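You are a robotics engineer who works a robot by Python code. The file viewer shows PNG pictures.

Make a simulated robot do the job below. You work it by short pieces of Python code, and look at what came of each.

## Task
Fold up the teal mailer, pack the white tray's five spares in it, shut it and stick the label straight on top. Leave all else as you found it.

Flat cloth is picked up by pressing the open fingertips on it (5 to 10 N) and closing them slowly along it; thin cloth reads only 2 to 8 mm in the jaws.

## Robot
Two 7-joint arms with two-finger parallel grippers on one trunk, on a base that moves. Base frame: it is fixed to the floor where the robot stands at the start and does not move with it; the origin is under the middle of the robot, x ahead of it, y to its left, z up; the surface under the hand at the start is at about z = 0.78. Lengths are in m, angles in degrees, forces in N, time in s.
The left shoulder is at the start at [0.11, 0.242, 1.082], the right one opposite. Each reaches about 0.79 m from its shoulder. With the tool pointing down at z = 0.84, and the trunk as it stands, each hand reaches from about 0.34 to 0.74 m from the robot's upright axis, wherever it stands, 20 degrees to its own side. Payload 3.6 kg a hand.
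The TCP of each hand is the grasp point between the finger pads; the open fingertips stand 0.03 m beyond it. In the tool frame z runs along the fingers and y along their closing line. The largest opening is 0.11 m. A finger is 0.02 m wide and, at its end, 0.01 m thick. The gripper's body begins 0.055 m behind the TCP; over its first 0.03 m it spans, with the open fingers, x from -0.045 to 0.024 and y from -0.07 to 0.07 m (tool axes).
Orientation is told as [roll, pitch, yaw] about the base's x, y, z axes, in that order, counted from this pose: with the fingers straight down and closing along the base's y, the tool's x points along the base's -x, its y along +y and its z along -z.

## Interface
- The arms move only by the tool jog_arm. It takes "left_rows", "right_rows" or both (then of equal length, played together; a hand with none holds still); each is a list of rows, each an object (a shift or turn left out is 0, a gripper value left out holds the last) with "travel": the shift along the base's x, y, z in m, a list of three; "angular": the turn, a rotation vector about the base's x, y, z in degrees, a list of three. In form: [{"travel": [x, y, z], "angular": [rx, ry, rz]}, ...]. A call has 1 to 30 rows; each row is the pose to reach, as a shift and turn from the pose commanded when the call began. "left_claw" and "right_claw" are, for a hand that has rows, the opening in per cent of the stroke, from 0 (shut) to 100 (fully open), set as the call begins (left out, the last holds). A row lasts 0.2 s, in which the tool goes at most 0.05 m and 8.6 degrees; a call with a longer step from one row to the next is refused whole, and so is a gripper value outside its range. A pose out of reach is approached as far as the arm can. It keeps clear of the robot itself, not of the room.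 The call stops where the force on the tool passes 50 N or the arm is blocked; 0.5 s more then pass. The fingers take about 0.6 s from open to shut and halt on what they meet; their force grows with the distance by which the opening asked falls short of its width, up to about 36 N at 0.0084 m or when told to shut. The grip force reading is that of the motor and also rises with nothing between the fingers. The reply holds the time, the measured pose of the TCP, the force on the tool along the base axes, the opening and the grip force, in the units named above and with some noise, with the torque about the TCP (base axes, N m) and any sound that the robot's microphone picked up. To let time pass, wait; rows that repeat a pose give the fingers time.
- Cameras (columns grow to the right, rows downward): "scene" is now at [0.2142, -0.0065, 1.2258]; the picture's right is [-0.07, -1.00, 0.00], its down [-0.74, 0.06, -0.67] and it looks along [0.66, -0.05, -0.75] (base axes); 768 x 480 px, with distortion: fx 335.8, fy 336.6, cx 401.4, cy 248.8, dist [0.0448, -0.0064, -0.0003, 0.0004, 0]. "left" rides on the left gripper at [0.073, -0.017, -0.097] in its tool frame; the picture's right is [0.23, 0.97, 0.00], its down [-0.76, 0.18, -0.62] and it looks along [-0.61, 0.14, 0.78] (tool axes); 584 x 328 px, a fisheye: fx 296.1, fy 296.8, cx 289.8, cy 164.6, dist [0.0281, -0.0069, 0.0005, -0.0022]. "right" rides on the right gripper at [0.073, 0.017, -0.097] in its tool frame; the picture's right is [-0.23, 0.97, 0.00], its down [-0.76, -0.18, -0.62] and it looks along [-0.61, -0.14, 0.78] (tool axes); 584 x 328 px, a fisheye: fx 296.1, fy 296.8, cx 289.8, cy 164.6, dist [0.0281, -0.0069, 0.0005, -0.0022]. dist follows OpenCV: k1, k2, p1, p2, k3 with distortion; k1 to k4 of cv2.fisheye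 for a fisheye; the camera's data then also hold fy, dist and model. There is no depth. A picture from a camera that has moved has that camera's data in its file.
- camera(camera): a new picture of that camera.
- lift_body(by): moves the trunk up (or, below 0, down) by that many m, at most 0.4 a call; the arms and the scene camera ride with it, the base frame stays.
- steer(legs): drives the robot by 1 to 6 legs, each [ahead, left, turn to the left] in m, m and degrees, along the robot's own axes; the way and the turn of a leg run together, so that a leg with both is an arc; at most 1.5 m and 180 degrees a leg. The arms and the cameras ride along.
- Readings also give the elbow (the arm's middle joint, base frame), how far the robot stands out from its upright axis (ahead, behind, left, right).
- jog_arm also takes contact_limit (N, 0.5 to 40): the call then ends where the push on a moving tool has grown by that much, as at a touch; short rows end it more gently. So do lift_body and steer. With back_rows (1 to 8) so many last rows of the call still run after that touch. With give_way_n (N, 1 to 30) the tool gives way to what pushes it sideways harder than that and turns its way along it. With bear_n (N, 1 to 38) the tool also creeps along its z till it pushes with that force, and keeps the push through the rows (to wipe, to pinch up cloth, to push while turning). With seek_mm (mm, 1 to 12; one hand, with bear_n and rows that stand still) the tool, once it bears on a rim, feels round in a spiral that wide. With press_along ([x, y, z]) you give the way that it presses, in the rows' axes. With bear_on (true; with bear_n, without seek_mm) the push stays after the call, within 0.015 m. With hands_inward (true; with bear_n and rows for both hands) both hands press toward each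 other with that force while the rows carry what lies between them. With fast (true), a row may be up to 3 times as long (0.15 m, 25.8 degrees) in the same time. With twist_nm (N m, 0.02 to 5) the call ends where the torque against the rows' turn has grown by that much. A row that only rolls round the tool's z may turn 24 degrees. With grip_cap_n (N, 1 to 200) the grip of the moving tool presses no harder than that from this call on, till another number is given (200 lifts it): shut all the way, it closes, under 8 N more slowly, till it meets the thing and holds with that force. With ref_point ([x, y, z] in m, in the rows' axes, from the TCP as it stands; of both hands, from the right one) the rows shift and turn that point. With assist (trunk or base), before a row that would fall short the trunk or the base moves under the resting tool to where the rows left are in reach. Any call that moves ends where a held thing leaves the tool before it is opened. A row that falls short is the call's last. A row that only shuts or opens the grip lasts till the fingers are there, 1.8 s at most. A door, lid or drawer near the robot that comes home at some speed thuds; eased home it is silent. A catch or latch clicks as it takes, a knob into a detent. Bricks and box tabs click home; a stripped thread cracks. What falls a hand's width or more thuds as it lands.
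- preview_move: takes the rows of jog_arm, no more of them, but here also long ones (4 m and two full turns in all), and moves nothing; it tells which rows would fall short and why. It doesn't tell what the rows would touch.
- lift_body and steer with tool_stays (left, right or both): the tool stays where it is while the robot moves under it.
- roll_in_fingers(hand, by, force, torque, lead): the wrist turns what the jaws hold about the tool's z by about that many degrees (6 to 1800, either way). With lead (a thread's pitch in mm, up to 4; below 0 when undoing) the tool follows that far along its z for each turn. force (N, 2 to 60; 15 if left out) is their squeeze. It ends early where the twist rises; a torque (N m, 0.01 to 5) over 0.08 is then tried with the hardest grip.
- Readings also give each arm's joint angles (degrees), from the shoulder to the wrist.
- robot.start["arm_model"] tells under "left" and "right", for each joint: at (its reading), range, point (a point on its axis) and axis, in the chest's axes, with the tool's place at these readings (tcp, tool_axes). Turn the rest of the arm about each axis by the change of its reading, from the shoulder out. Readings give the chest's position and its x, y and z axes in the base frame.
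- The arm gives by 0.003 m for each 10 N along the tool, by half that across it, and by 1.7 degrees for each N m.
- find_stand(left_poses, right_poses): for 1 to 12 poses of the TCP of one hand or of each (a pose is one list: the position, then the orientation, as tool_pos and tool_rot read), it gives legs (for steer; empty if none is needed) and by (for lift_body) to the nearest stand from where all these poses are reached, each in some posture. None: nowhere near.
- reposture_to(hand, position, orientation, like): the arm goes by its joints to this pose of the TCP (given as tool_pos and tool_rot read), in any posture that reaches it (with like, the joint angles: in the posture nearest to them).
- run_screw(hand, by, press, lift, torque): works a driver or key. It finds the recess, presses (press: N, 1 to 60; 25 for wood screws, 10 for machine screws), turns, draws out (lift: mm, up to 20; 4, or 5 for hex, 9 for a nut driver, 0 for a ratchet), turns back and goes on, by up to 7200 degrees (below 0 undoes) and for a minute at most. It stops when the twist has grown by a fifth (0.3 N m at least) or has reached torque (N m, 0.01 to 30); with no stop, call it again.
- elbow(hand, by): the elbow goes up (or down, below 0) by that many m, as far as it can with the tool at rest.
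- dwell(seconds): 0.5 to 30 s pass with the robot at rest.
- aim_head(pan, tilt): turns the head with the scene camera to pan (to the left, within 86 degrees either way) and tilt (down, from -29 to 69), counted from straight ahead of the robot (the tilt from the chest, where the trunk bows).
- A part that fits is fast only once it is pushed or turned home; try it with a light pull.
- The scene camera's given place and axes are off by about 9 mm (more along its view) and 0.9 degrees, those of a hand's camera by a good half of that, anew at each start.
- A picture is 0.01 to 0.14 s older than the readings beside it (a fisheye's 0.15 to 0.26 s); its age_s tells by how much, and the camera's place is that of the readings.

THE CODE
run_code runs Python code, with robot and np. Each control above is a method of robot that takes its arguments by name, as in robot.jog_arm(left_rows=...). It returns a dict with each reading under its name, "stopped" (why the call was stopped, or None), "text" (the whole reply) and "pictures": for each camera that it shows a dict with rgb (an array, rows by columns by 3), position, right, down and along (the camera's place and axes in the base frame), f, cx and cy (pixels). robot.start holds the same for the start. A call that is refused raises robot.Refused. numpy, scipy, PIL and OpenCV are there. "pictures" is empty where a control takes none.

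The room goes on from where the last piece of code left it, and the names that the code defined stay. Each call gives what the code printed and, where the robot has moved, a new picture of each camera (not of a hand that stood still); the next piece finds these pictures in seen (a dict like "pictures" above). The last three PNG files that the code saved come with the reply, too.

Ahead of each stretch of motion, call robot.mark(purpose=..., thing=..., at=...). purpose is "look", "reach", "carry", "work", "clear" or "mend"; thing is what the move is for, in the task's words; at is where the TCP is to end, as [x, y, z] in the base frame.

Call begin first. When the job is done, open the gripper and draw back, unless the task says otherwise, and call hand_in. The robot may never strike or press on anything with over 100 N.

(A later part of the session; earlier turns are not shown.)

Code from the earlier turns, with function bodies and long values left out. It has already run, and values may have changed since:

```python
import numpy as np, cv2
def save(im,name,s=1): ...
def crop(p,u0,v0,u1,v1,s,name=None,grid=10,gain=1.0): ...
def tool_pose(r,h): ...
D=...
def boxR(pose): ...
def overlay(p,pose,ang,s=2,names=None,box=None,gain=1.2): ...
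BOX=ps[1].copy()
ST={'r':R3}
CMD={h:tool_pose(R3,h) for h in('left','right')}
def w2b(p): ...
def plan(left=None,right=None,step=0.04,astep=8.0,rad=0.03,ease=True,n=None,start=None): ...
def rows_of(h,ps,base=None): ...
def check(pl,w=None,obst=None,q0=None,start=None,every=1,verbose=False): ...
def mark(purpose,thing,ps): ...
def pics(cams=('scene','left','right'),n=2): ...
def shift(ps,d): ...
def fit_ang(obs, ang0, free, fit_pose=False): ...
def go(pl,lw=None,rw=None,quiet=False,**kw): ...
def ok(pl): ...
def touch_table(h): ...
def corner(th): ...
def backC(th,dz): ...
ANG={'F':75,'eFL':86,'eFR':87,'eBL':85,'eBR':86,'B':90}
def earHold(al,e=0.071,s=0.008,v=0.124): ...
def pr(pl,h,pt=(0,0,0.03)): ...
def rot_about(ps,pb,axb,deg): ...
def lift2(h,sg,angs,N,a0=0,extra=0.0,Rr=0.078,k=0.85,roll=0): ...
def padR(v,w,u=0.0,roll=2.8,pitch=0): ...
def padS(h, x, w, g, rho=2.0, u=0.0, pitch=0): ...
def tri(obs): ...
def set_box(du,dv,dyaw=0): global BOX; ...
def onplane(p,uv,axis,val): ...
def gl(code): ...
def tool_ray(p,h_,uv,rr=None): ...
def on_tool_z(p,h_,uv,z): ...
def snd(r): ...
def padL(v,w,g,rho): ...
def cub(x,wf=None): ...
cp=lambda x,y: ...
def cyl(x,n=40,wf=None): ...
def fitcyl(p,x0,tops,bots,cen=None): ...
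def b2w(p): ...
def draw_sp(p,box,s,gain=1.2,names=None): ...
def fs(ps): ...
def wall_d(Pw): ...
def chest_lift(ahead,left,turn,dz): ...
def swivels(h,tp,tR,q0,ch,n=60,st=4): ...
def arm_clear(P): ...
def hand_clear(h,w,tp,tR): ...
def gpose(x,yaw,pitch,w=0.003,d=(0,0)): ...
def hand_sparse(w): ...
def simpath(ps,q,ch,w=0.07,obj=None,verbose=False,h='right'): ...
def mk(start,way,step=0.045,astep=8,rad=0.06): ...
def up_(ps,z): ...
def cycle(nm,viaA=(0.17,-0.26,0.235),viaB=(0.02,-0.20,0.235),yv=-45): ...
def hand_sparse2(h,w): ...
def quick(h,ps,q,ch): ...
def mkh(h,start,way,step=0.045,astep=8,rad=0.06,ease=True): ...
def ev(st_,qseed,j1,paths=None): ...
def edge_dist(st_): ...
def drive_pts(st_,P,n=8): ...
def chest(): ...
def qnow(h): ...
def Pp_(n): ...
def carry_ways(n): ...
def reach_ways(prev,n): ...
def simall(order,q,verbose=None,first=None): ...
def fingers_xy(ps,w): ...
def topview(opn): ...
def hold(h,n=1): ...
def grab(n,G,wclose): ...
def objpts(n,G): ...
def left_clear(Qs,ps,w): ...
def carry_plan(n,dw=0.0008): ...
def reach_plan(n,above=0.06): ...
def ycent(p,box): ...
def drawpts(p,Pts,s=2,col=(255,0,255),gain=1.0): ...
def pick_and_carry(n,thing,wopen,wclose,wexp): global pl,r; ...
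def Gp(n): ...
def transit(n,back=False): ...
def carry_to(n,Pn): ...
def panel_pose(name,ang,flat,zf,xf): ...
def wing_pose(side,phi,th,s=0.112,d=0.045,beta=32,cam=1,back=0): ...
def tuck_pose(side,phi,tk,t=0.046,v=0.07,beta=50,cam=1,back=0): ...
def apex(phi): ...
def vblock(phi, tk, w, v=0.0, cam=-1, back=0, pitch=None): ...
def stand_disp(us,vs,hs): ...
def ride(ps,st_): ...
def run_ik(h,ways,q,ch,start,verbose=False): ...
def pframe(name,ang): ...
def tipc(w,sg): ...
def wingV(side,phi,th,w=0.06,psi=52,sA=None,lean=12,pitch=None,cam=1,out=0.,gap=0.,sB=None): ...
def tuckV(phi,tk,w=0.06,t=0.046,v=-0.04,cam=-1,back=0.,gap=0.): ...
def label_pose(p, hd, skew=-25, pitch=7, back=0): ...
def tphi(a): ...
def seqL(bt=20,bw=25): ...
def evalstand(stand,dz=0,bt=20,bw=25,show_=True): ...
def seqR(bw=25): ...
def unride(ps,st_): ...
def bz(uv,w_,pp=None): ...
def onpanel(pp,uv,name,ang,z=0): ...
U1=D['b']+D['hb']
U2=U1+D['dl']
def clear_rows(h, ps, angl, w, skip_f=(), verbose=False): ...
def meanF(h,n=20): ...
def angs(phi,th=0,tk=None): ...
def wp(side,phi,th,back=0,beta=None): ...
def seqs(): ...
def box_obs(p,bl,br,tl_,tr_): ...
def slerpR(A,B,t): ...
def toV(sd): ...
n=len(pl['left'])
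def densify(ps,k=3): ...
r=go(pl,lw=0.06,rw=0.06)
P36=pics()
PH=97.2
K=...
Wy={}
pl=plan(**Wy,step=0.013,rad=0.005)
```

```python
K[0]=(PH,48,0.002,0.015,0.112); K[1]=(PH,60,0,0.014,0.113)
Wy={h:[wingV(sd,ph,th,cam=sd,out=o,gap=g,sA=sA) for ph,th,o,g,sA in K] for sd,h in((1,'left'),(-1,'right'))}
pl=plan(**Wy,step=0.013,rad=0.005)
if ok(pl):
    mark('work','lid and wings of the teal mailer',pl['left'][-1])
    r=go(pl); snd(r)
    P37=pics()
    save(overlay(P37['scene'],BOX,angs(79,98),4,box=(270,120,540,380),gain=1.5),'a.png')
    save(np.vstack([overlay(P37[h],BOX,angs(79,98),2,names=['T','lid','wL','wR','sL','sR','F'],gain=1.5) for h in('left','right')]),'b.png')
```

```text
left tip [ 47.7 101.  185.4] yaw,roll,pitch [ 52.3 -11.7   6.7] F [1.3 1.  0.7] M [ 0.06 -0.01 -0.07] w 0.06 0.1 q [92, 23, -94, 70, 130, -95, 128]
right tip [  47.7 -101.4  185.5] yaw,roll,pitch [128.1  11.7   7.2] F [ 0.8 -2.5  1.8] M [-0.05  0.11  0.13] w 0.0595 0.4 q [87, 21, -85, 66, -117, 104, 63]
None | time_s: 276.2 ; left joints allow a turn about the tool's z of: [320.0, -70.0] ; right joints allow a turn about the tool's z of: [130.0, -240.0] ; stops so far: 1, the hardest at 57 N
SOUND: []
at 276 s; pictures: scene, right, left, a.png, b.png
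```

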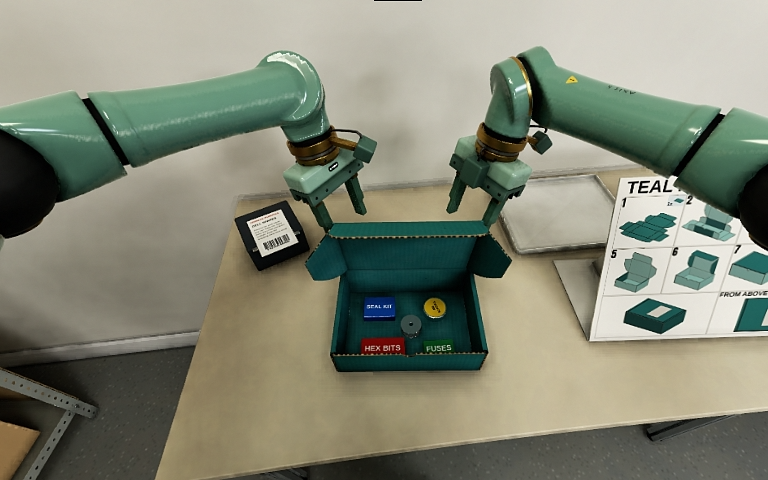

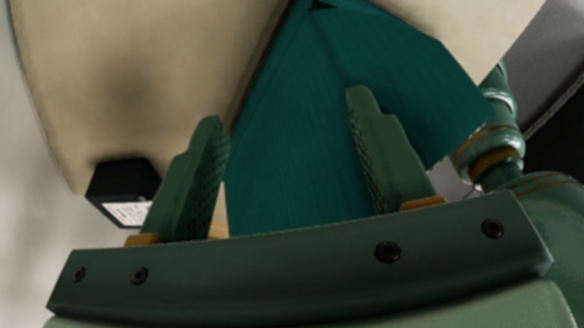

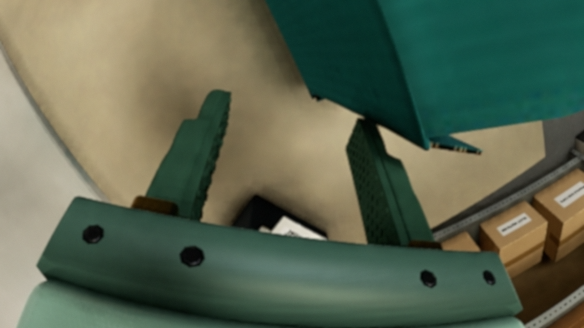

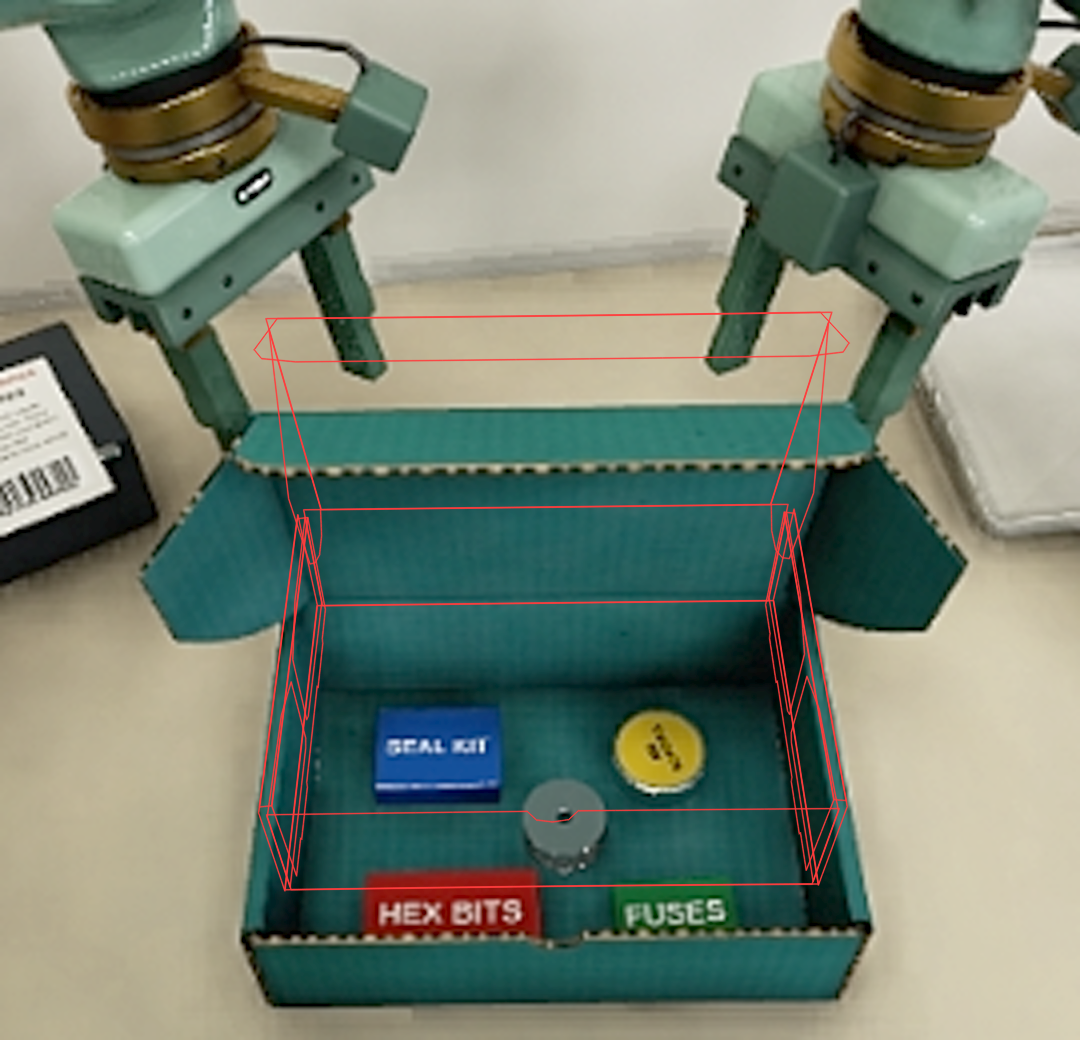

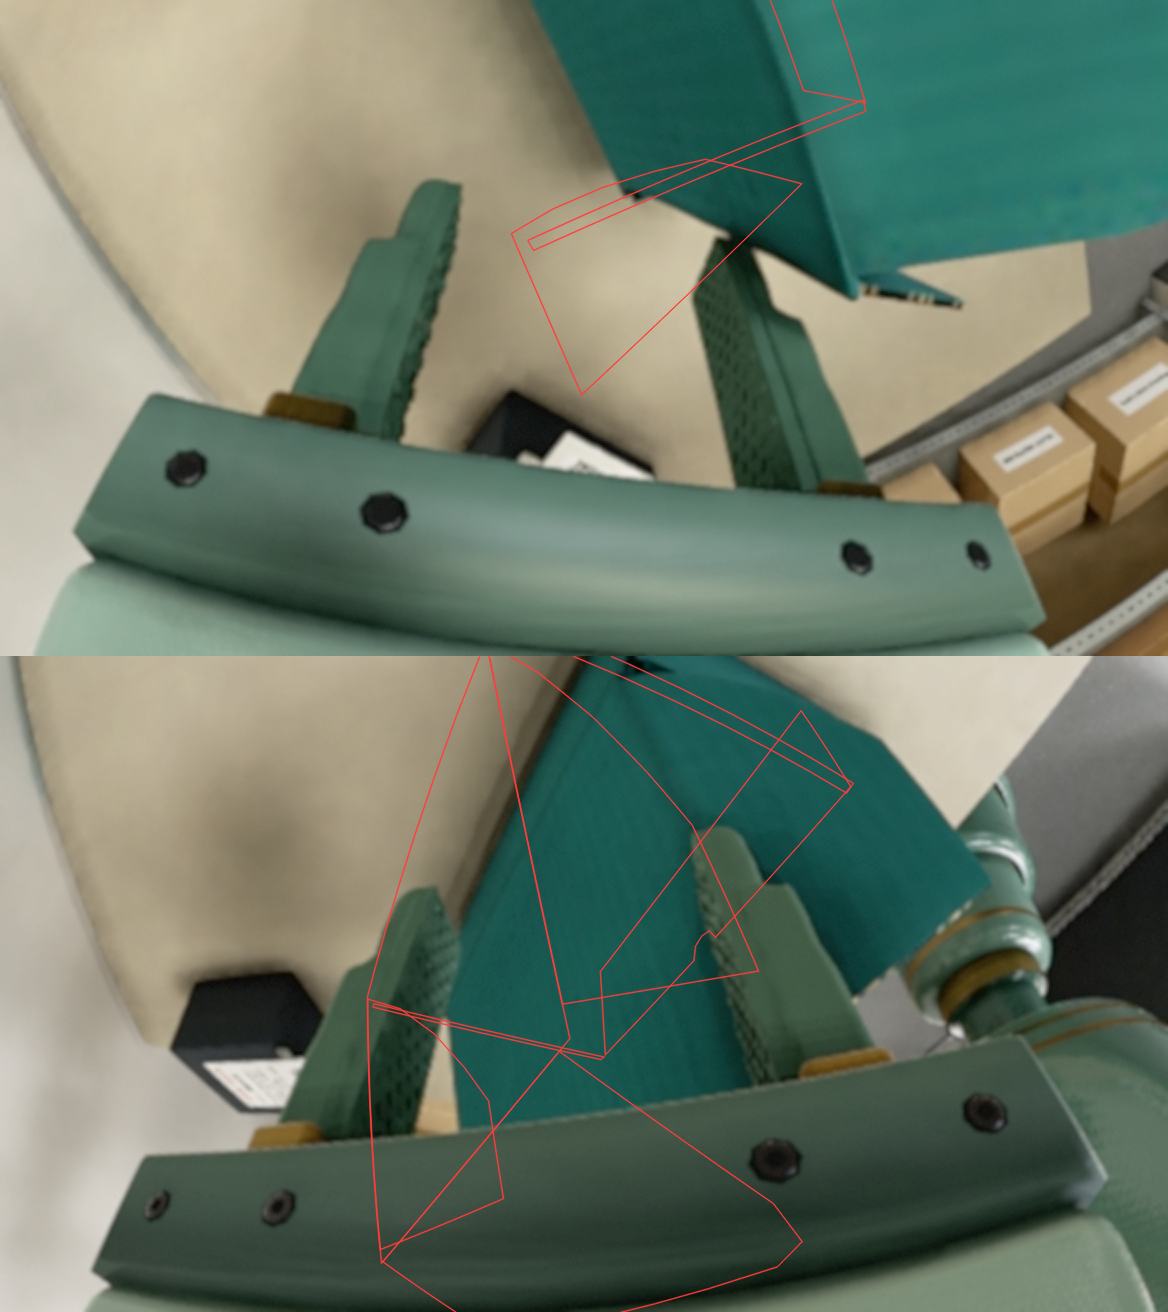

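```python
p=P37['scene']
save(crop(p,298,205,412,380,6,grid=5,gain=1.7),'a.png'); save(crop(p,405,205,519,380,6,grid=5,gain=1.7),'b.png')
```

```text
at 276 s; pictures: a.png, b.png
```

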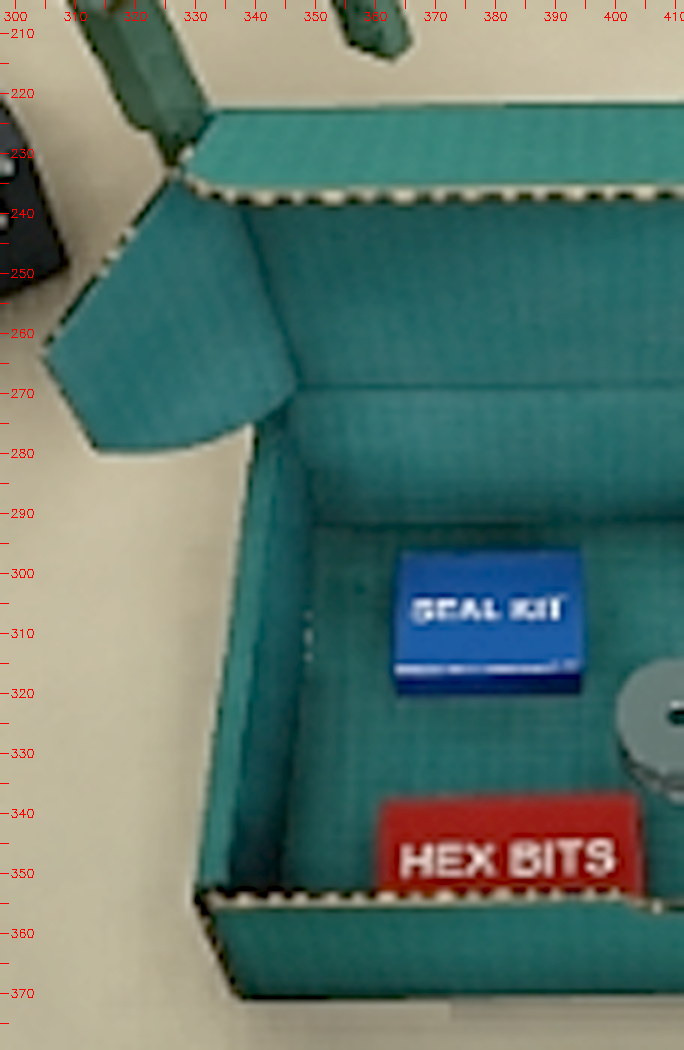

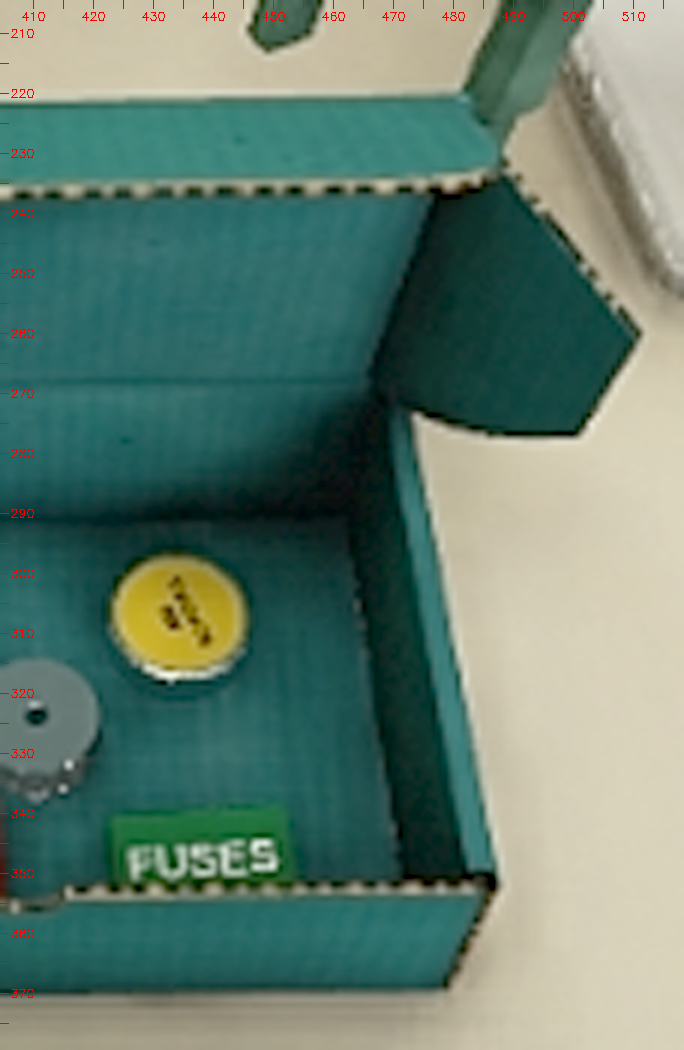

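```python
obs=box_obs(p,(337,371),(479.3,369.3),(329.8,354.3),(487.7,351.7))+[(p,'wR',(U1+0.1285,-0.182),(511,260.3)),(p,'wL',(U1+0.1285,0.182),(304.7,263.3)),(p,'wR',(U1+0.072,-0.182),(501,277)),(p,'wL',(U1+0.072,0.182),(313.7,279.8)),
  (p,'T',(U2+0.0685,0,-0.001),(408,236.6)),(p,'lid',(U2,0,-0.002),(407.5,221.5)),(p,'B',(U1,0,0),(406.8,268.6)),(p,'base',(0.0815,0.1187,0),(350,292)),(p,'base',(0.0815,-0.1187,0),(462.3,290.3))]
x_=fit_ang(obs,angs(82,50,50),['lid','T','wL','wR'],fit_pose=True); d=boxR(BOX).T@[x_[4],x_[5],0]
print('phi',180-x_[0]-88,'shift',d,x_[6])
set_box(d[0],d[1],x_[6]); A_now={**ANG,'lid':x_[0],'T':x_[1],'wL':x_[2],'wR':x_[3]}
for sd,h in((1,'left'),(-1,'right')):
    tp,tR=tool_pose(ST['r'],h); Rw,tw=pframe('wL' if sd>0 else 'wR',A_now); Rl,tl=pframe('lid',A_now)
    for sg in(1,-1):
        Q=tipc(0.06,sg)@tR.T+tp
        print(h,sg,'wing',(((Q-tw)@Rw-[U1,sd*D['al'],0])*1000).round(0).tolist(),'lid',(((Q-tl)@Rl-[U1,0,0])*1000).round(0).tolist())
x,y,hd=ST['r']['robot x, y, heading']; print('robot in box frame',w2b(np.array([x,y,0.78])).round(3),hd-BOX[3],BOX)
```

```text
{'lid': np.float64(12.8), 'T': np.float64(50.5), 'wL': np.float64(51.8), 'wR': np.float64(51.7)} [-0.0514 -0.0146  0.2049] [-0.4  0.4  0.5  0.1  0.2  0.1 -0.4  0.4 -0.2  0.7  0.2  0.7  0.3 -0.7
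 -0.1 -0.8  0.5 -0.  -0.3 -0.5 -0.5 -1.1 -0.2  0.1  0.2  0.2]
phi 79.15902525051334 shift [-5.34059008e-02 -5.82775863e-05  0.00000000e+00] 0.20489496544389604
left 1 wing [[102.0, -6.0, -21.0], [103.0, 4.0, -20.0], [108.0, -7.0, -2.0], [110.0, 2.0, -2.0]] lid [[102.0, 127.0, -18.0], [103.0, 133.0, -10.0], [108.0, 111.0, -7.0], [110.0, 117.0, 1.0]]
left -1 wing [[94.0, -66.0, -21.0], [93.0, -76.0, -22.0], [101.0, -67.0, -3.0], [100.0, -77.0, -3.0]] lid [[94.0, 90.0, -65.0], [93.0, 84.0, -73.0], [101.0, 75.0, -54.0], [100.0, 69.0, -62.0]]
right 1 wing [[109.0, 6.0, -2.0], [110.0, -4.0, -2.0], [102.0, 5.0, -21.0], [103.0, -5.0, -21.0]] lid [[109.0, -112.0, -6.0], [110.0, -118.0, 2.0], [102.0, -128.0, -17.0], [103.0, -134.0, -9.0]]
right -1 wing [[101.0, 66.0, -3.0], [100.0, 76.0, -3.0], [95.0, 65.0, -22.0], [93.0, 75.0, -22.0]] lid [[101.0, -76.0, -54.0], [100.0, -70.0, -61.0], [95.0, -91.0, -64.0], [93.0, -85.0, -72.0]]
robot in box frame [-0.449  0.009 -0.003] -1.4238368720338368 [ 0.48293455 -0.07928584  0.7826601  16.02383687]
at 276 s; pictures: none, as the robot has not moved
```

```python
PH=94
def prev(h,ps):
    t=robot.preview_move(**{h+'_rows':rows_of(h,ps)})['text']; return t
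def Pseq(sd,beta,s,d,phe):
    f=lambda ph,th,back=0: wing_pose(sd,ph,th,s=s,d=d,beta=beta,cam=sd,back=back)
    return [f(PH,50,0.04),f(PH,50),f(PH-2,75),f(88,96)]+[f(a,96) for a in np.arange(80,phe-0.1,-5)]
for off in[(0,0,0),(0.05,0,0),(0.1,0,0),(0.13,0,0),(0.1,0,0.1),(0.1,-0.06,0),(0.1,-0.12,0)]:
    ps=[shift(p_,off) for p_ in Pseq(-1,14,0.122,0.054,40)]
    t=prev('right',ps); print(off,t[:260].replace('\n',' | '))
print(np.arange(80,39.9,-5))
```

```text
(0, 0, 0) right hand would fall short: row 9, 10, 11, 12, 13 (row 9: joint 3, 5 at its end (1 is at the shoulder); short by 0.011 m and 4.0 degrees; another posture of the arm reaches the last pose; with assist the robot looks for a place from which the rows are in reac
(0.05, 0, 0) right hand would fall short: row 9, 10, 11, 12, 13 (row 9: joint 3, 5 at its end (1 is at the shoulder); short by 0.004 m and 1.0 degrees; another posture of the arm reaches the last pose; with assist the robot looks for a place from which the rows are in reac
(0.1, 0, 0) right hand would fall short: row 10, 11, 12, 13 (row 10: joint 3, 5 at its end (1 is at the shoulder); short by 0.01 m and 4.0 degrees; another posture of the arm reaches the last pose; with assist the robot looks for a place from which the rows are in reach)
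(0.13, 0, 0) right hand would fall short: row 10, 11, 12, 13 (row 10: joint 3, 5 at its end (1 is at the shoulder); short by 0.006 m and 2.0 degrees; another posture of the arm reaches the last pose; with assist the robot looks for a place from which the rows are in reach)
(0.1, 0, 0.1) right hand would fall short: row 11, 12, 13 (row 11: joint 3, 5 at its end (1 is at the shoulder); short by 0.004 m and 1.0 degrees; another posture of the arm reaches the last pose; with assist the robot looks for a place from which the rows are in reach)
(0.1, -0.06, 0) right hand would fall short: row 9, 10, 11, 12, 13 (row 9: joint 3, 5 at its end (1 is at the shoulder); short by 0.006 m and 2.0 degrees; another posture of the arm reaches the last pose; with assist the robot looks for a place from which the rows are in reac
(0.1, -0.12, 0) right hand would fall short: row 9, 10, 11, 12, 13 (row 9: joint 5 at its end (1 is at the shoulder); short by 0.011 m and 4.0 degrees; another posture of the arm reaches the last pose; with assist the robot looks for a place from which the rows are in reach)
[80. 75. 70. 65. 60. 55. 50. 45. 40.]
at 276 s; pictures: scene
```

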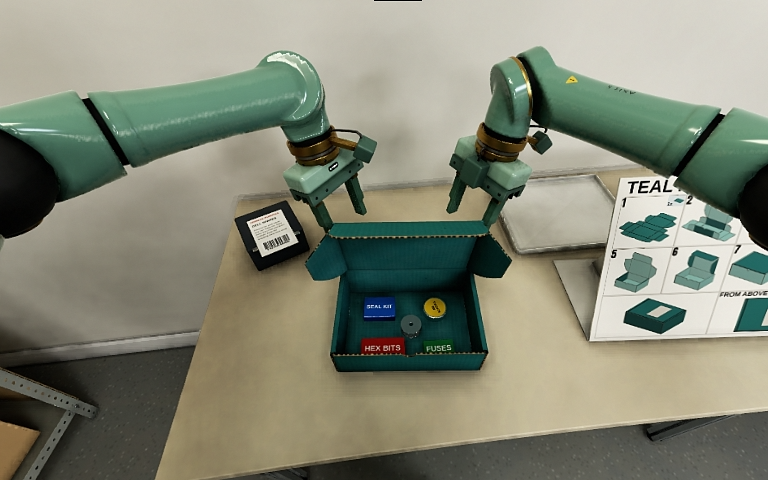

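```python
PH=95; TK=50.5
def vp(phi): return float(np.interp(phi,[30,68,90],[-12,-10,8]))
def WV(sd,ph,th,sA,out=0.,gap=0.,**k): return wingV(sd,ph,th,w=0.07,psi=45,cam=sd,out=out,gap=gap,sA=sA,pitch=k.pop('pitch',vp(ph)),**k)
K=[(84,52,0.002,0.113),(84,62,0,0.115),(83,75,0,0.118),(82,88,0,0.121),(80,98,0,0.122)]
Wy={}
for sd,h in((1,'left'),(-1,'right')):
    Wy[h]=[shift(CMD[h],(-0.004,sd*0.02,0.002))]
    for ph,th,o,sA in K:
        Wy[h].append(WV(sd,ph,th,sA,out=o))
        if sd>0: print(ph,th,wingV.info,clear_rows(h,[Wy[h][-1]],[angs(ph,th)],0.07,('wL','wR','lid')))
    print(h,clear_rows(h,Wy[h][1:],[angs(k[0],k[1]) for k in K],0.07,('wL','wR','lid')))
pl=plan(**Wy,step=0.013,rad=0.004); print(len(pl['left']),ok(pl)); check(pl,w={'left':0.07,'right':0.07}); pr({'l':[CMD['left']]+pl['left']},'l')
K2=[(74,98,0.122),(66,98,0.121),(58,97,0.12),(50,96,0.119),(44,95,0.118),(38,94,0.118)]
for ph,th,sA in K2:
    ps=WV(1,ph,th,sA); print(ph,wingV.info,clear_rows('left',[ps],[angs(ph,th)],0.07,('wL','wR','lid')))
full={h:pl[h]+[WV(sd,*k) for k in K2] for sd,h in((1,'left'),(-1,'right'))}; print(ok(full)); check(full,w={'left':0.07,'right':0.07})
```

```text
84 52 {'B': array([ 0.1153,  0.1092, -0.0027]), 'A': array([ 0.113 ,  0.0643, -0.0047])} {'fing': (0.0132, 0), 'body': (0.0338, 0)}
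84 62 {'B': array([ 0.1173,  0.0944, -0.0027]), 'A': array([ 0.115 ,  0.0556, -0.0027])} {'fing': (0.0099, 0), 'body': (0.0267, 0)}
83 75 {'B': array([ 0.1202,  0.0815, -0.0027]), 'A': array([ 0.118 ,  0.0502, -0.0027])} {'fing': (0.009, 0), 'body': (0.0217, 0)}
82 88 {'B': array([ 0.123 ,  0.0703, -0.0027]), 'A': array([ 0.121 ,  0.0479, -0.0027])} {'fing': (0.0091, 0), 'body': (0.0178, 0)}
80 98 {'B': array([ 0.1237,  0.0619, -0.0027]), 'A': array([ 0.122 ,  0.0479, -0.0027])} {'fing': (0.0092, 0), 'body': (0.0153, 0)}
left {'fing': (0.009, 2), 'body': (0.0153, 4)}
right {'fing': (0.009, 3), 'body': (0.0132, 4)}
11 True
11 rows {'l_ik': (-0.0, 10), 'l_low': (0.261, 0), 'r_ik': (-0.0, 10), 'board': (0.084, 5), 'r_low': (0.263, 5), 'hands': (0.103, 10)} {'left': [93, 31, -94, 94, 118, -88, 134], 'right': [85, 31, -83, 93, -123, 98, 74]}
[102.2 100.1 185.9] [ 51.8 -12.    6.9]
[101.1 105.8 186.4] [ 51.8 -12.    6.9]
[ 98.7 117.3 187.6] [ 51.8 -12.    6.9]
[ 90.  124.2 187.9] [ 50.4 -11.9   6.2]
[ 79.8 129.3 188. ] [ 48.7 -11.9   5.2]
[ 69.7 134.4 188.1] [ 47.  -11.9   4.2]
[ 59.4 139.1 188.3] [ 45.3 -12.    3.2]
[ 57.6 128.4 189.9] [ 45.  -12.    3.1]
[ 56.  116.9 191.9] [ 45.  -12.    2.5]
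[ 53.8 105.6 194.1] [ 45.  -12.    1.8]
[ 50.7  97.1 194.8] [ 45.  -12.    0.6]
[ 48.7  93.  194.6] [ 45.  -12.   -0.2]
74 {'B': array([ 0.1227,  0.0619, -0.0027]), 'A': array([ 0.122 ,  0.0479, -0.0027])} {'fing': (0.0098, 0), 'body': (0.0157, 0)}
66 {'B': array([ 0.1191,  0.0619, -0.0027]), 'A': array([ 0.121 ,  0.0479, -0.0027])} {'fing': (0.0122, 0), 'body': (0.0161, 0)}
58 {'B': array([ 0.1115,  0.0628, -0.0027]), 'A': array([ 0.12  ,  0.0472, -0.0027])} {'fing': (0.0152, 0), 'body': (0.02, 0)}
50 {'B': array([ 0.104 ,  0.0638, -0.0027]), 'A': array([ 0.119 ,  0.0455, -0.0027])} {'fing': (0.0163, 0), 'body': (0.0242, 0)}
44 {'B': array([ 0.0983,  0.0648, -0.0027]), 'A': array([ 0.118 ,  0.0438, -0.0027])} {'fing': (0.0169, 0), 'body': (0.0268, 0)}
38 {'B': array([ 0.0937,  0.0657, -0.0027]), 'A': array([ 0.118 ,  0.0416, -0.0027])} {'fing': (0.0169, 0), 'body': (0.0283, 0)}
True
17 rows {'l_ik': (-0.0, 16), 'l_low': (0.196, 16), 'r_ik': (-0.0, 16), 'board': (0.084, 5), 'r_low': (0.196, 16), 'hands': (0.103, 12)} {'left': [85, 37, -99, 114, 87, -78, 149], 'right': [74, 39, -86, 113, -142, 86, 92]}
at 276 s; pictures: scene
```

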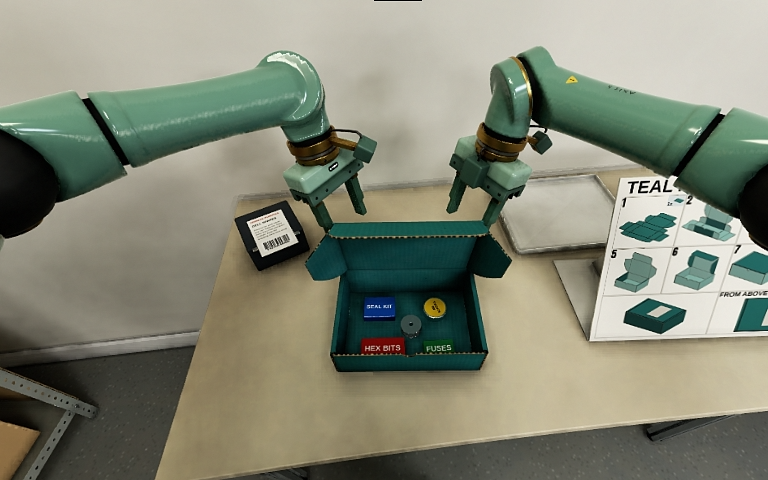

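```python
K=[(84,57,0,0.114),(84,66,0,0.116),(83,77,0,0.118),(82,88,0,0.121),(80,98,0,0.122)]
Wy={h:[shift(CMD[h],(-0.003,sd*0.022,0.002))]+[WV(sd,ph,th,sA,out=o) for ph,th,o,sA in K] for sd,h in((1,'left'),(-1,'right'))}
pl=plan(**Wy,step=0.012,rad=0.004)
if ok(pl):
    mark('mend','lid and wings of the teal mailer',pl['left'][-1])
    r=go(pl,lw=0.07,rw=0.07); snd(r)
    P38=pics()
    save(overlay(P38['scene'],BOX,angs(80,98),4,box=(270,130,540,390),gain=1.5),'a.png')
    save(np.vstack([overlay(P38[h],BOX,angs(80,98),2,names=['T','lid','wL','wR','sL','sR','F'],gain=1.5) for h in('left','right')]),'b.png')
```

```text
left tip [ 48.6  93.6 193.2] yaw,roll,pitch [ 45.1 -11.6  -0.7] F [ 0.7  1.6 -0.7] M [ 0.11  0.02 -0.02] w 0.0702 0.5 q [93, 32, -94, 95, 117, -88, 135]
right tip [ 48.5 -93.5 194.1] yaw,roll,pitch [1.351e+02 1.170e+01 1.000e-01] F [-0.  -2.2 -0.1] M [-0.07  0.    0.08] w 0.0694 0.9 q [85, 31, -83, 92, -123, 98, 74]
None | time_s: 278.6 ; left joints allow a turn about the tool's z of: [330.0, -70.0] ; right joints allow a turn about the tool's z of: [120.0, -250.0] ; stops so far: 1, the hardest at 57 N
SOUND: []
at 279 s; pictures: scene, right, left, a.png, b.png
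```

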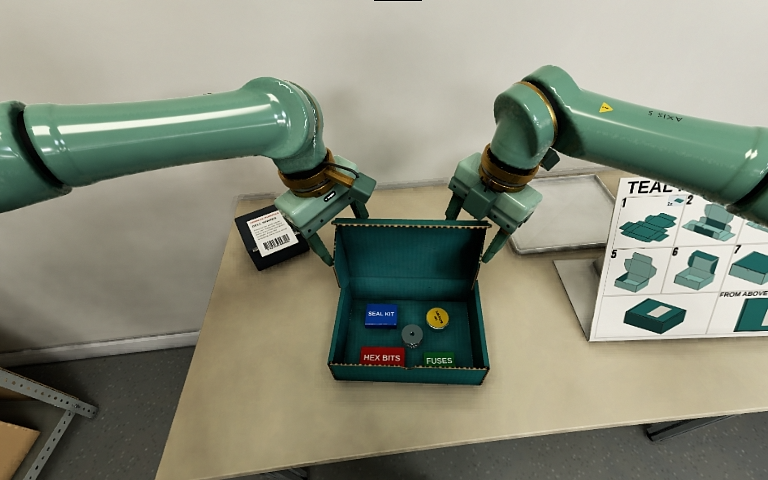

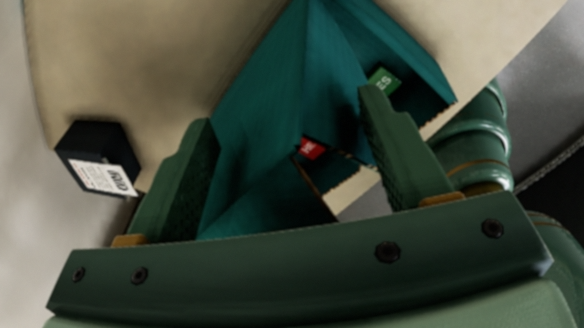

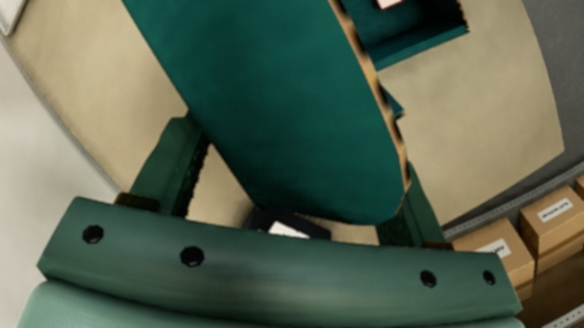

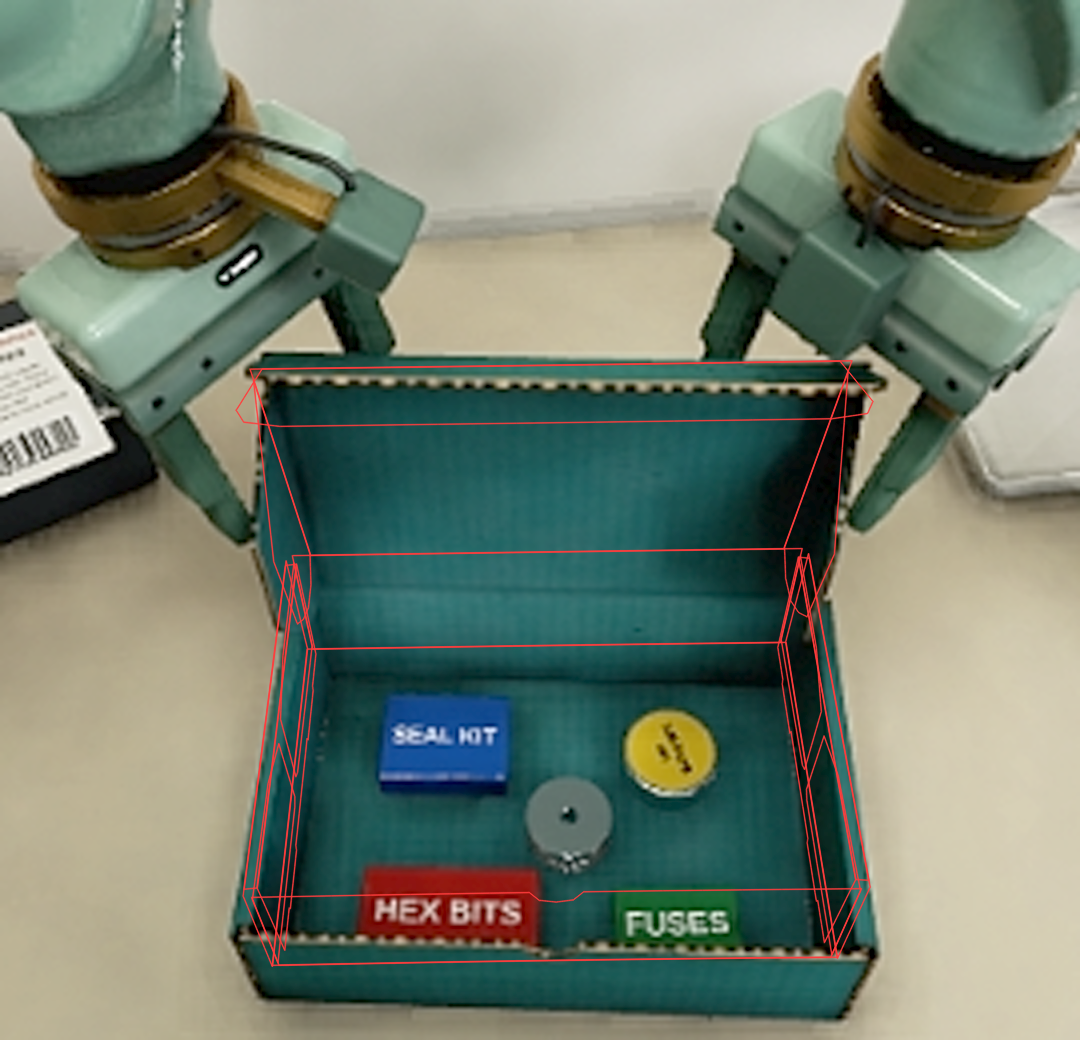

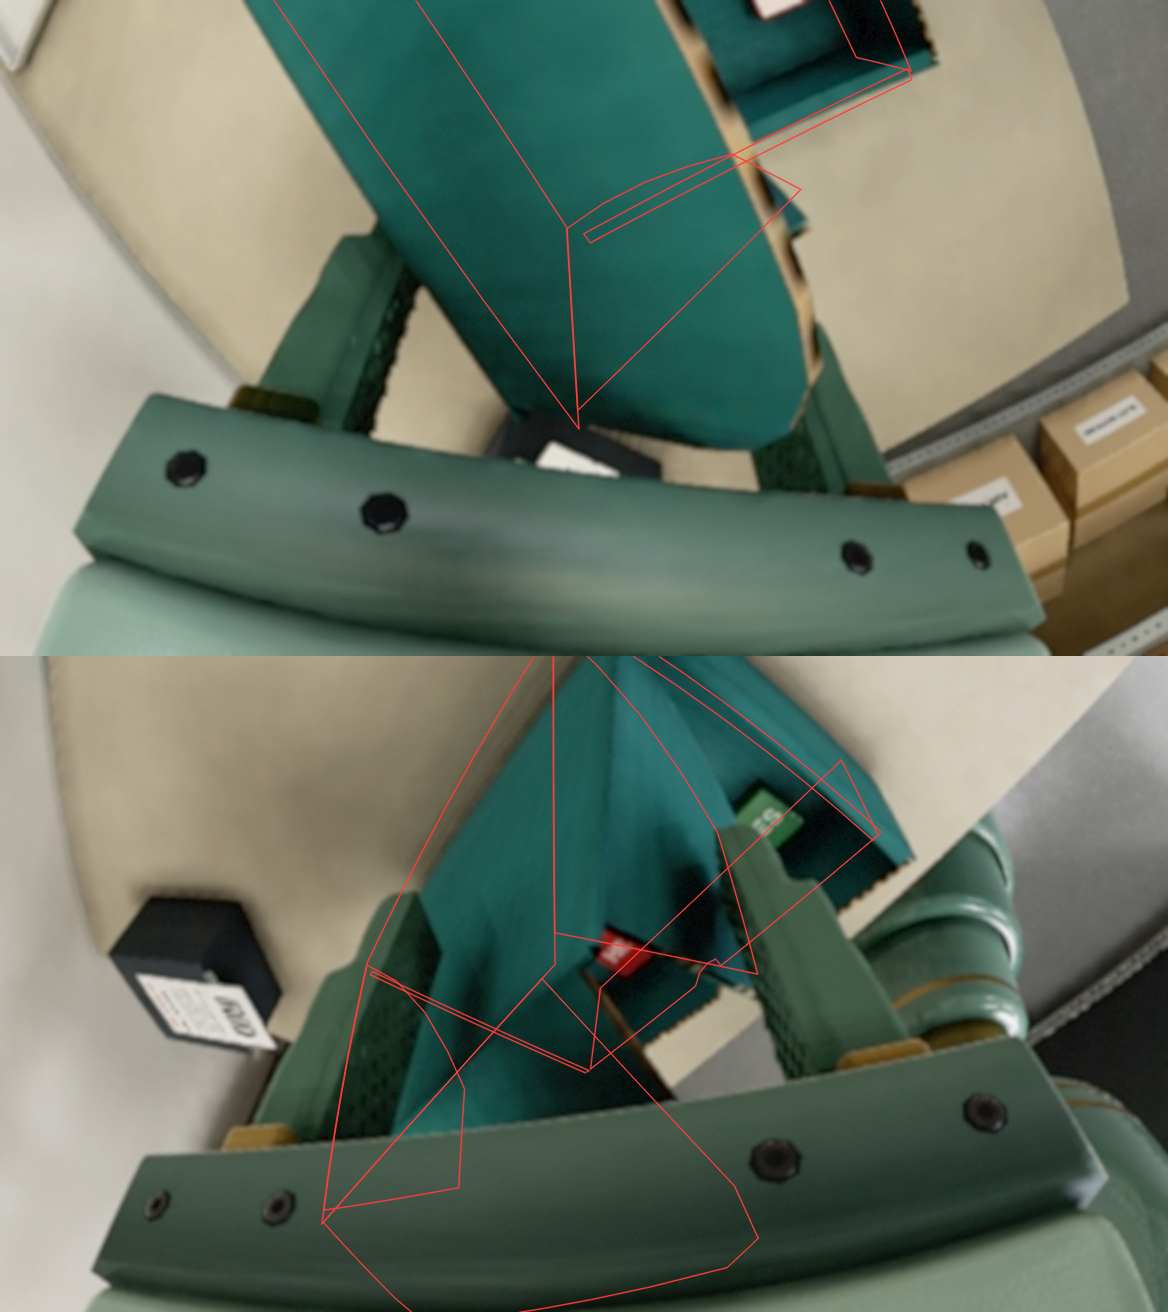

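```python
p=P38['scene']
save(crop(p,322,210,414,390,6,grid=5,gain=1.9),'a.png'); save(crop(p,408,210,500,390,6,grid=5,gain=1.9),'b.png')
```

```text
at 279 s; pictures: a.png, b.png
```

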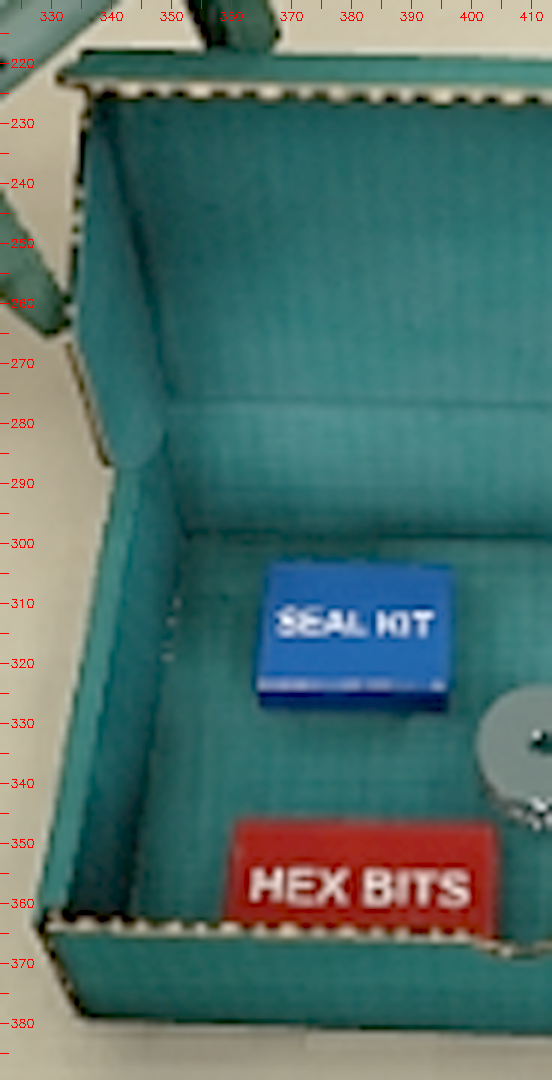

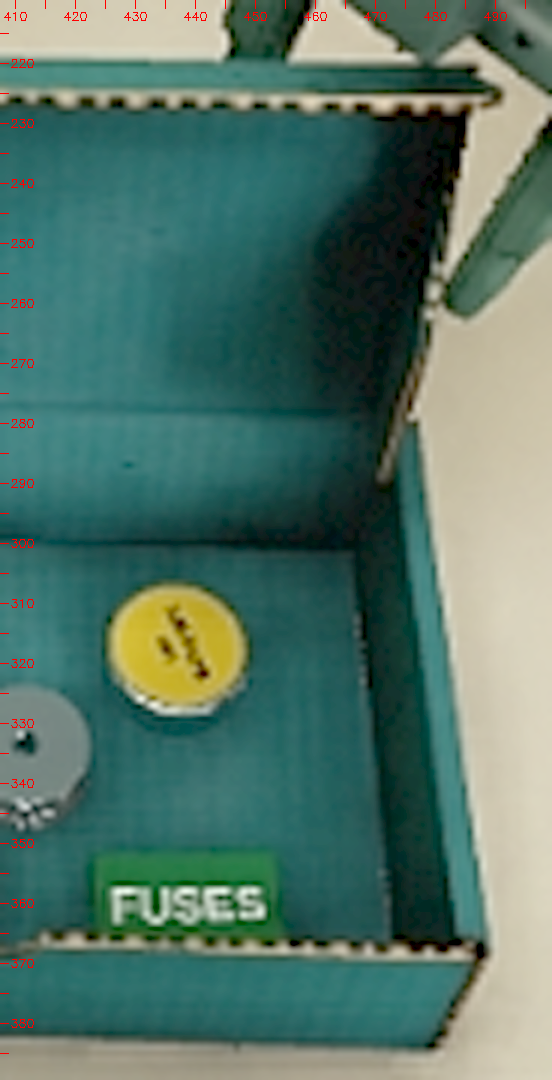

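```python
obs=box_obs(p,(335,379.3),(480.3,384.5),(327.3,363.5),(489,368))+[(p,'wR',(U1+0.1285,-0.182,-0.001),(478.5,267)),(p,'wL',(U1+0.1285,0.182,-0.001),(333,265.5)),(p,'wR',(U1+0.072,-0.182,-0.001),(471,290)),(p,'wL',(U1+0.072,0.182,-0.001),(339.7,287)),
  (p,'T',(U2+0.0685,0,-0.001),(411.5,226)),(p,'lid',(U2,0.1155,-0.002),(335,218)),(p,'lid',(U2,-0.1155,-0.002),(486.7,220.5)),(p,'B',(U1,0,0),(410,277.3)),(p,'base',(0.0815,0.1187,0),(352.3,298.3)),(p,'base',(0.0815,-0.1187,0),(466.5,300.8))]
x_=fit_ang(obs,angs(88,97,50),['lid','T','wL','wR'],fit_pose=True); d=boxR(BOX).T@[x_[4],x_[5],0]
print('phi',180-x_[0]-88,'shift',d,x_[6])
set_box(d[0],d[1],x_[6]); A_now={**ANG,'lid':x_[0],'T':x_[1],'wL':x_[2],'wR':x_[3]}
def tips_rel(A_now,w):
    for sd,h in((1,'left'),(-1,'right')):
        tp,tR=tool_pose(ST['r'],h); Rw,tw=pframe('wL' if sd>0 else 'wR',A_now); Rl,tl=pframe('lid',A_now)
        sgB=1 if (tR[:,1]@(boxR(BOX)[:,0]))>0 else -1
        A=((tipc(w,-sgB)@tR.T+tp-tw)@Rw-[U1,sd*D['al'],0]); B=((tipc(w,sgB)@tR.T+tp-tl)@Rl-[U1,0,0])
        print(h,'A on wing',(A[A[:,2].argmax()]*1000).round(1),'B on lid',(B[B[:,2].argmax()]*1000).round(1))
tips_rel(A_now,0.07)
pr({'l':[CMD['left'],CMD['right'],WV(1,180-x_[0]-88,98,0.122),WV(-1,180-x_[0]-88,98,0.122)]},'l')
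x,y,hd=ST['r']['robot x, y, heading']; print('robot in box frame',w2b(np.array([x,y,0.78])).round(3),hd-BOX[3],BOX)
```

```text
{'lid': np.float64(4.5), 'T': np.float64(49.9), 'wL': np.float64(92.2), 'wR': np.float64(103.5)} [-0.0191 -0.0073 -2.5655] [-0.4  0.6  0.8  0.1  0.4  0.  -0.   0.4 -0.7  1.7  0.4  0.9  0.7 -1.6
 -0.4 -0.8 -0.9 -0.   0.1 -0.8  0.7 -0.5 -0.5 -1.1 -0.5  0.   0.3  0.4]
phi 87.49337322187512 shift [-0.02037658 -0.00175924  0.        ] -2.565453267041796
left A on wing [112.5  48.2  -1.8] B on lid [120.7  68.1  -3.8]
right A on wing [113.3 -38.9  -2.2] B on lid [121.3 -56.6  -9.3]
[ 64.7  97.8 194.6] [ 47.6 -12.   -0.7]
[ 73.1 -88.1 194.6] [137.6  12.    0.4]
[ 64.1  93.  199.1] [ 45.  -12.    5.9]
[ 64.1 -93.  199.1] [135.   12.    5.9]
robot in box frame [-0.429 -0.008 -0.003] 1.1416163950079596 [ 0.46383528 -0.08660142  0.7826601  13.4583836 ]
at 279 s; pictures: none, as the robot has not moved
```

```python
def vp(phi): return float(np.interp(phi,[30,64,88],[-12,-10,0]))
K3=[(86.5,98,0.1085),(81,98,0.105),(75,98,0.1025),(69,98,0.1005),(64,98,0.0995)]
Wy={h:[WV(sd,*k) for k in K3] for sd,h in((1,'left'),(-1,'right'))}
for k in K3: ps=WV(1,*k); print(k,wingV.info,clear_rows('left',[ps],[angs(*k[:2])],0.07,('wL','wR','lid')),clear_rows('right',[WV(-1,*k)],[angs(*k[:2])],0.07,('wL','wR','lid')))
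pl=plan(**Wy,step=0.01,rad=0.003); print(len(pl['left']),ok(pl)); pr({'l':[CMD['left']]+pl['left']},'l'); pr({'l':[CMD['right']]+pl['right']},'l')
```

```text
(86.5, 98, 0.1085) {'B': array([ 0.1163,  0.062 , -0.0027]), 'A': array([ 0.1085,  0.0473, -0.0027])} {'fing': (0.007, 0), 'body': (0.0024, 0)} {'fing': (0.0072, 0), 'body': (0.0023, 0)}
(81, 98, 0.105) {'B': array([ 0.11  ,  0.0619, -0.0027]), 'A': array([ 0.105 ,  0.0477, -0.0027])} {'fing': (0.0083, 0), 'body': (0.0029, 0)} {'fing': (0.0082, 0), 'body': (0.0025, 0)}
(75, 98, 0.1025) {'B': array([ 0.1044,  0.0619, -0.0027]), 'A': array([ 0.1025,  0.0479, -0.0027])} {'fing': (0.0122, 0), 'body': (0.0033, 0)} {'fing': (0.0121, 0), 'body': (0.0023, 0)}
(69, 98, 0.1005) {'B': array([ 0.0993,  0.0619, -0.0027]), 'A': array([ 0.1005,  0.0479, -0.0027])} {'fing': (0.0173, 0), 'body': (0.0039, 0)} {'fing': (0.0173, 0), 'body': (0.0017, 0)}
(64, 98, 0.0995) {'B': array([ 0.0957,  0.0619, -0.0027]), 'A': array([ 0.0995,  0.0478, -0.0027])} {'fing': (0.018, 0), 'body': (0.0048, 0)} {'fing': (0.0179, 0), 'body': (0.0024, 0)}
8 True
[ 64.7  97.8 194.6] [ 47.6 -12.   -0.7]
[ 63.9  95.2 191.2] [ 46.2 -12.   -0.7]
[ 59.2  93.1 185.2] [ 45.  -12.   -1.5]
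[ 53.   93.  180.2] [ 45. -12.  -3.]
[ 46.9  93.  175. ] [ 45.  -12.   -4.6]
[ 41.1  93.  169.5] [ 45.  -12.   -6.2]
[ 35.6  93.  163.8] [ 45.  -12.   -7.9]
[ 31.4  93.  159. ] [ 45.  -12.   -9.3]
[ 29.4  93.  156.6] [ 45. -12. -10.]
[ 73.1 -88.1 194.6] [137.6  12.    0.4]
[ 69.5 -89.9 192.3] [136.7  12.    0. ]
[ 62.3 -93.  187.7] [135.1  12.   -0.8]
[ 55.4 -93.1 182.2] [135.   12.   -2.4]
[ 48.8 -93.  176.6] [135.   12.   -4.1]
[ 42.3 -93.  170.7] [135.   12.   -5.9]
[ 36.3 -93.  164.4] [135.   12.   -7.7]
[ 31.6 -93.  159.2] [135.   12.   -9.2]
[ 29.4 -93.  156.6] [135.  12. -10.]
at 279 s; pictures: scene
```

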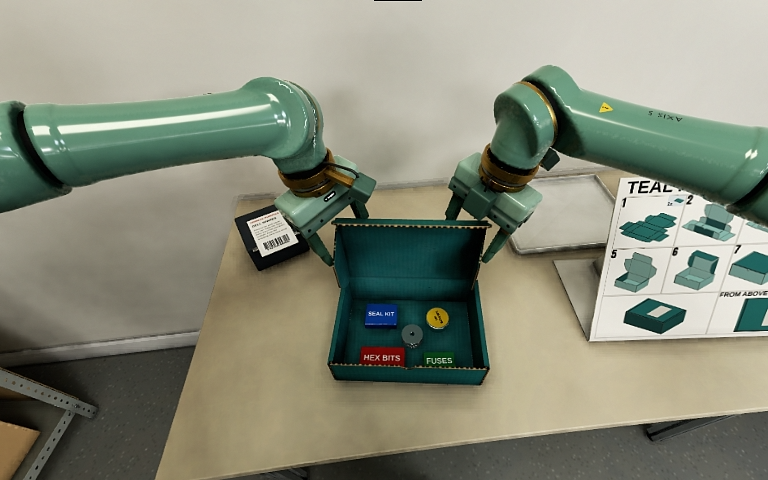

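```python
mark('work','lid of the teal mailer',pl['left'][-1])
r=go(pl); snd(r)
P39=pics()
save(overlay(P39['scene'],BOX,angs(64,98,55),4,box=(270,150,540,410),gain=1.6),'a.png')
save(crop(P39['scene'],315,235,505,400,6,grid=5,gain=2.0),'b.png')
```

```text
left tip [ 27.7  93.8 158.6] yaw,roll,pitch [ 45.5 -12.2 -10.1] F [0.3 1.4 3.2] M [-0.07 -0.07 -0.01] w 0.0703 1.5 q [89, 36, -97, 111, 96, -79, 143]
right tip [ 28.9 -94.8 158. ] yaw,roll,pitch [135.1  12.   -9.9] F [-0.  -1.3  0.5] M [-0.07  0.06  0.02] w 0.0694 0.9 q [78, 38, -84, 113, -139, 91, 92]
None | time_s: 280.8 ; left joints allow a turn about the tool's z of: [310.0, -30.0] ; right joints allow a turn about the tool's z of: [100.0, -290.0] ; stops so far: 1, the hardest at 57 N
SOUND: []
at 281 s; pictures: scene, right, left, a.png, b.png
```

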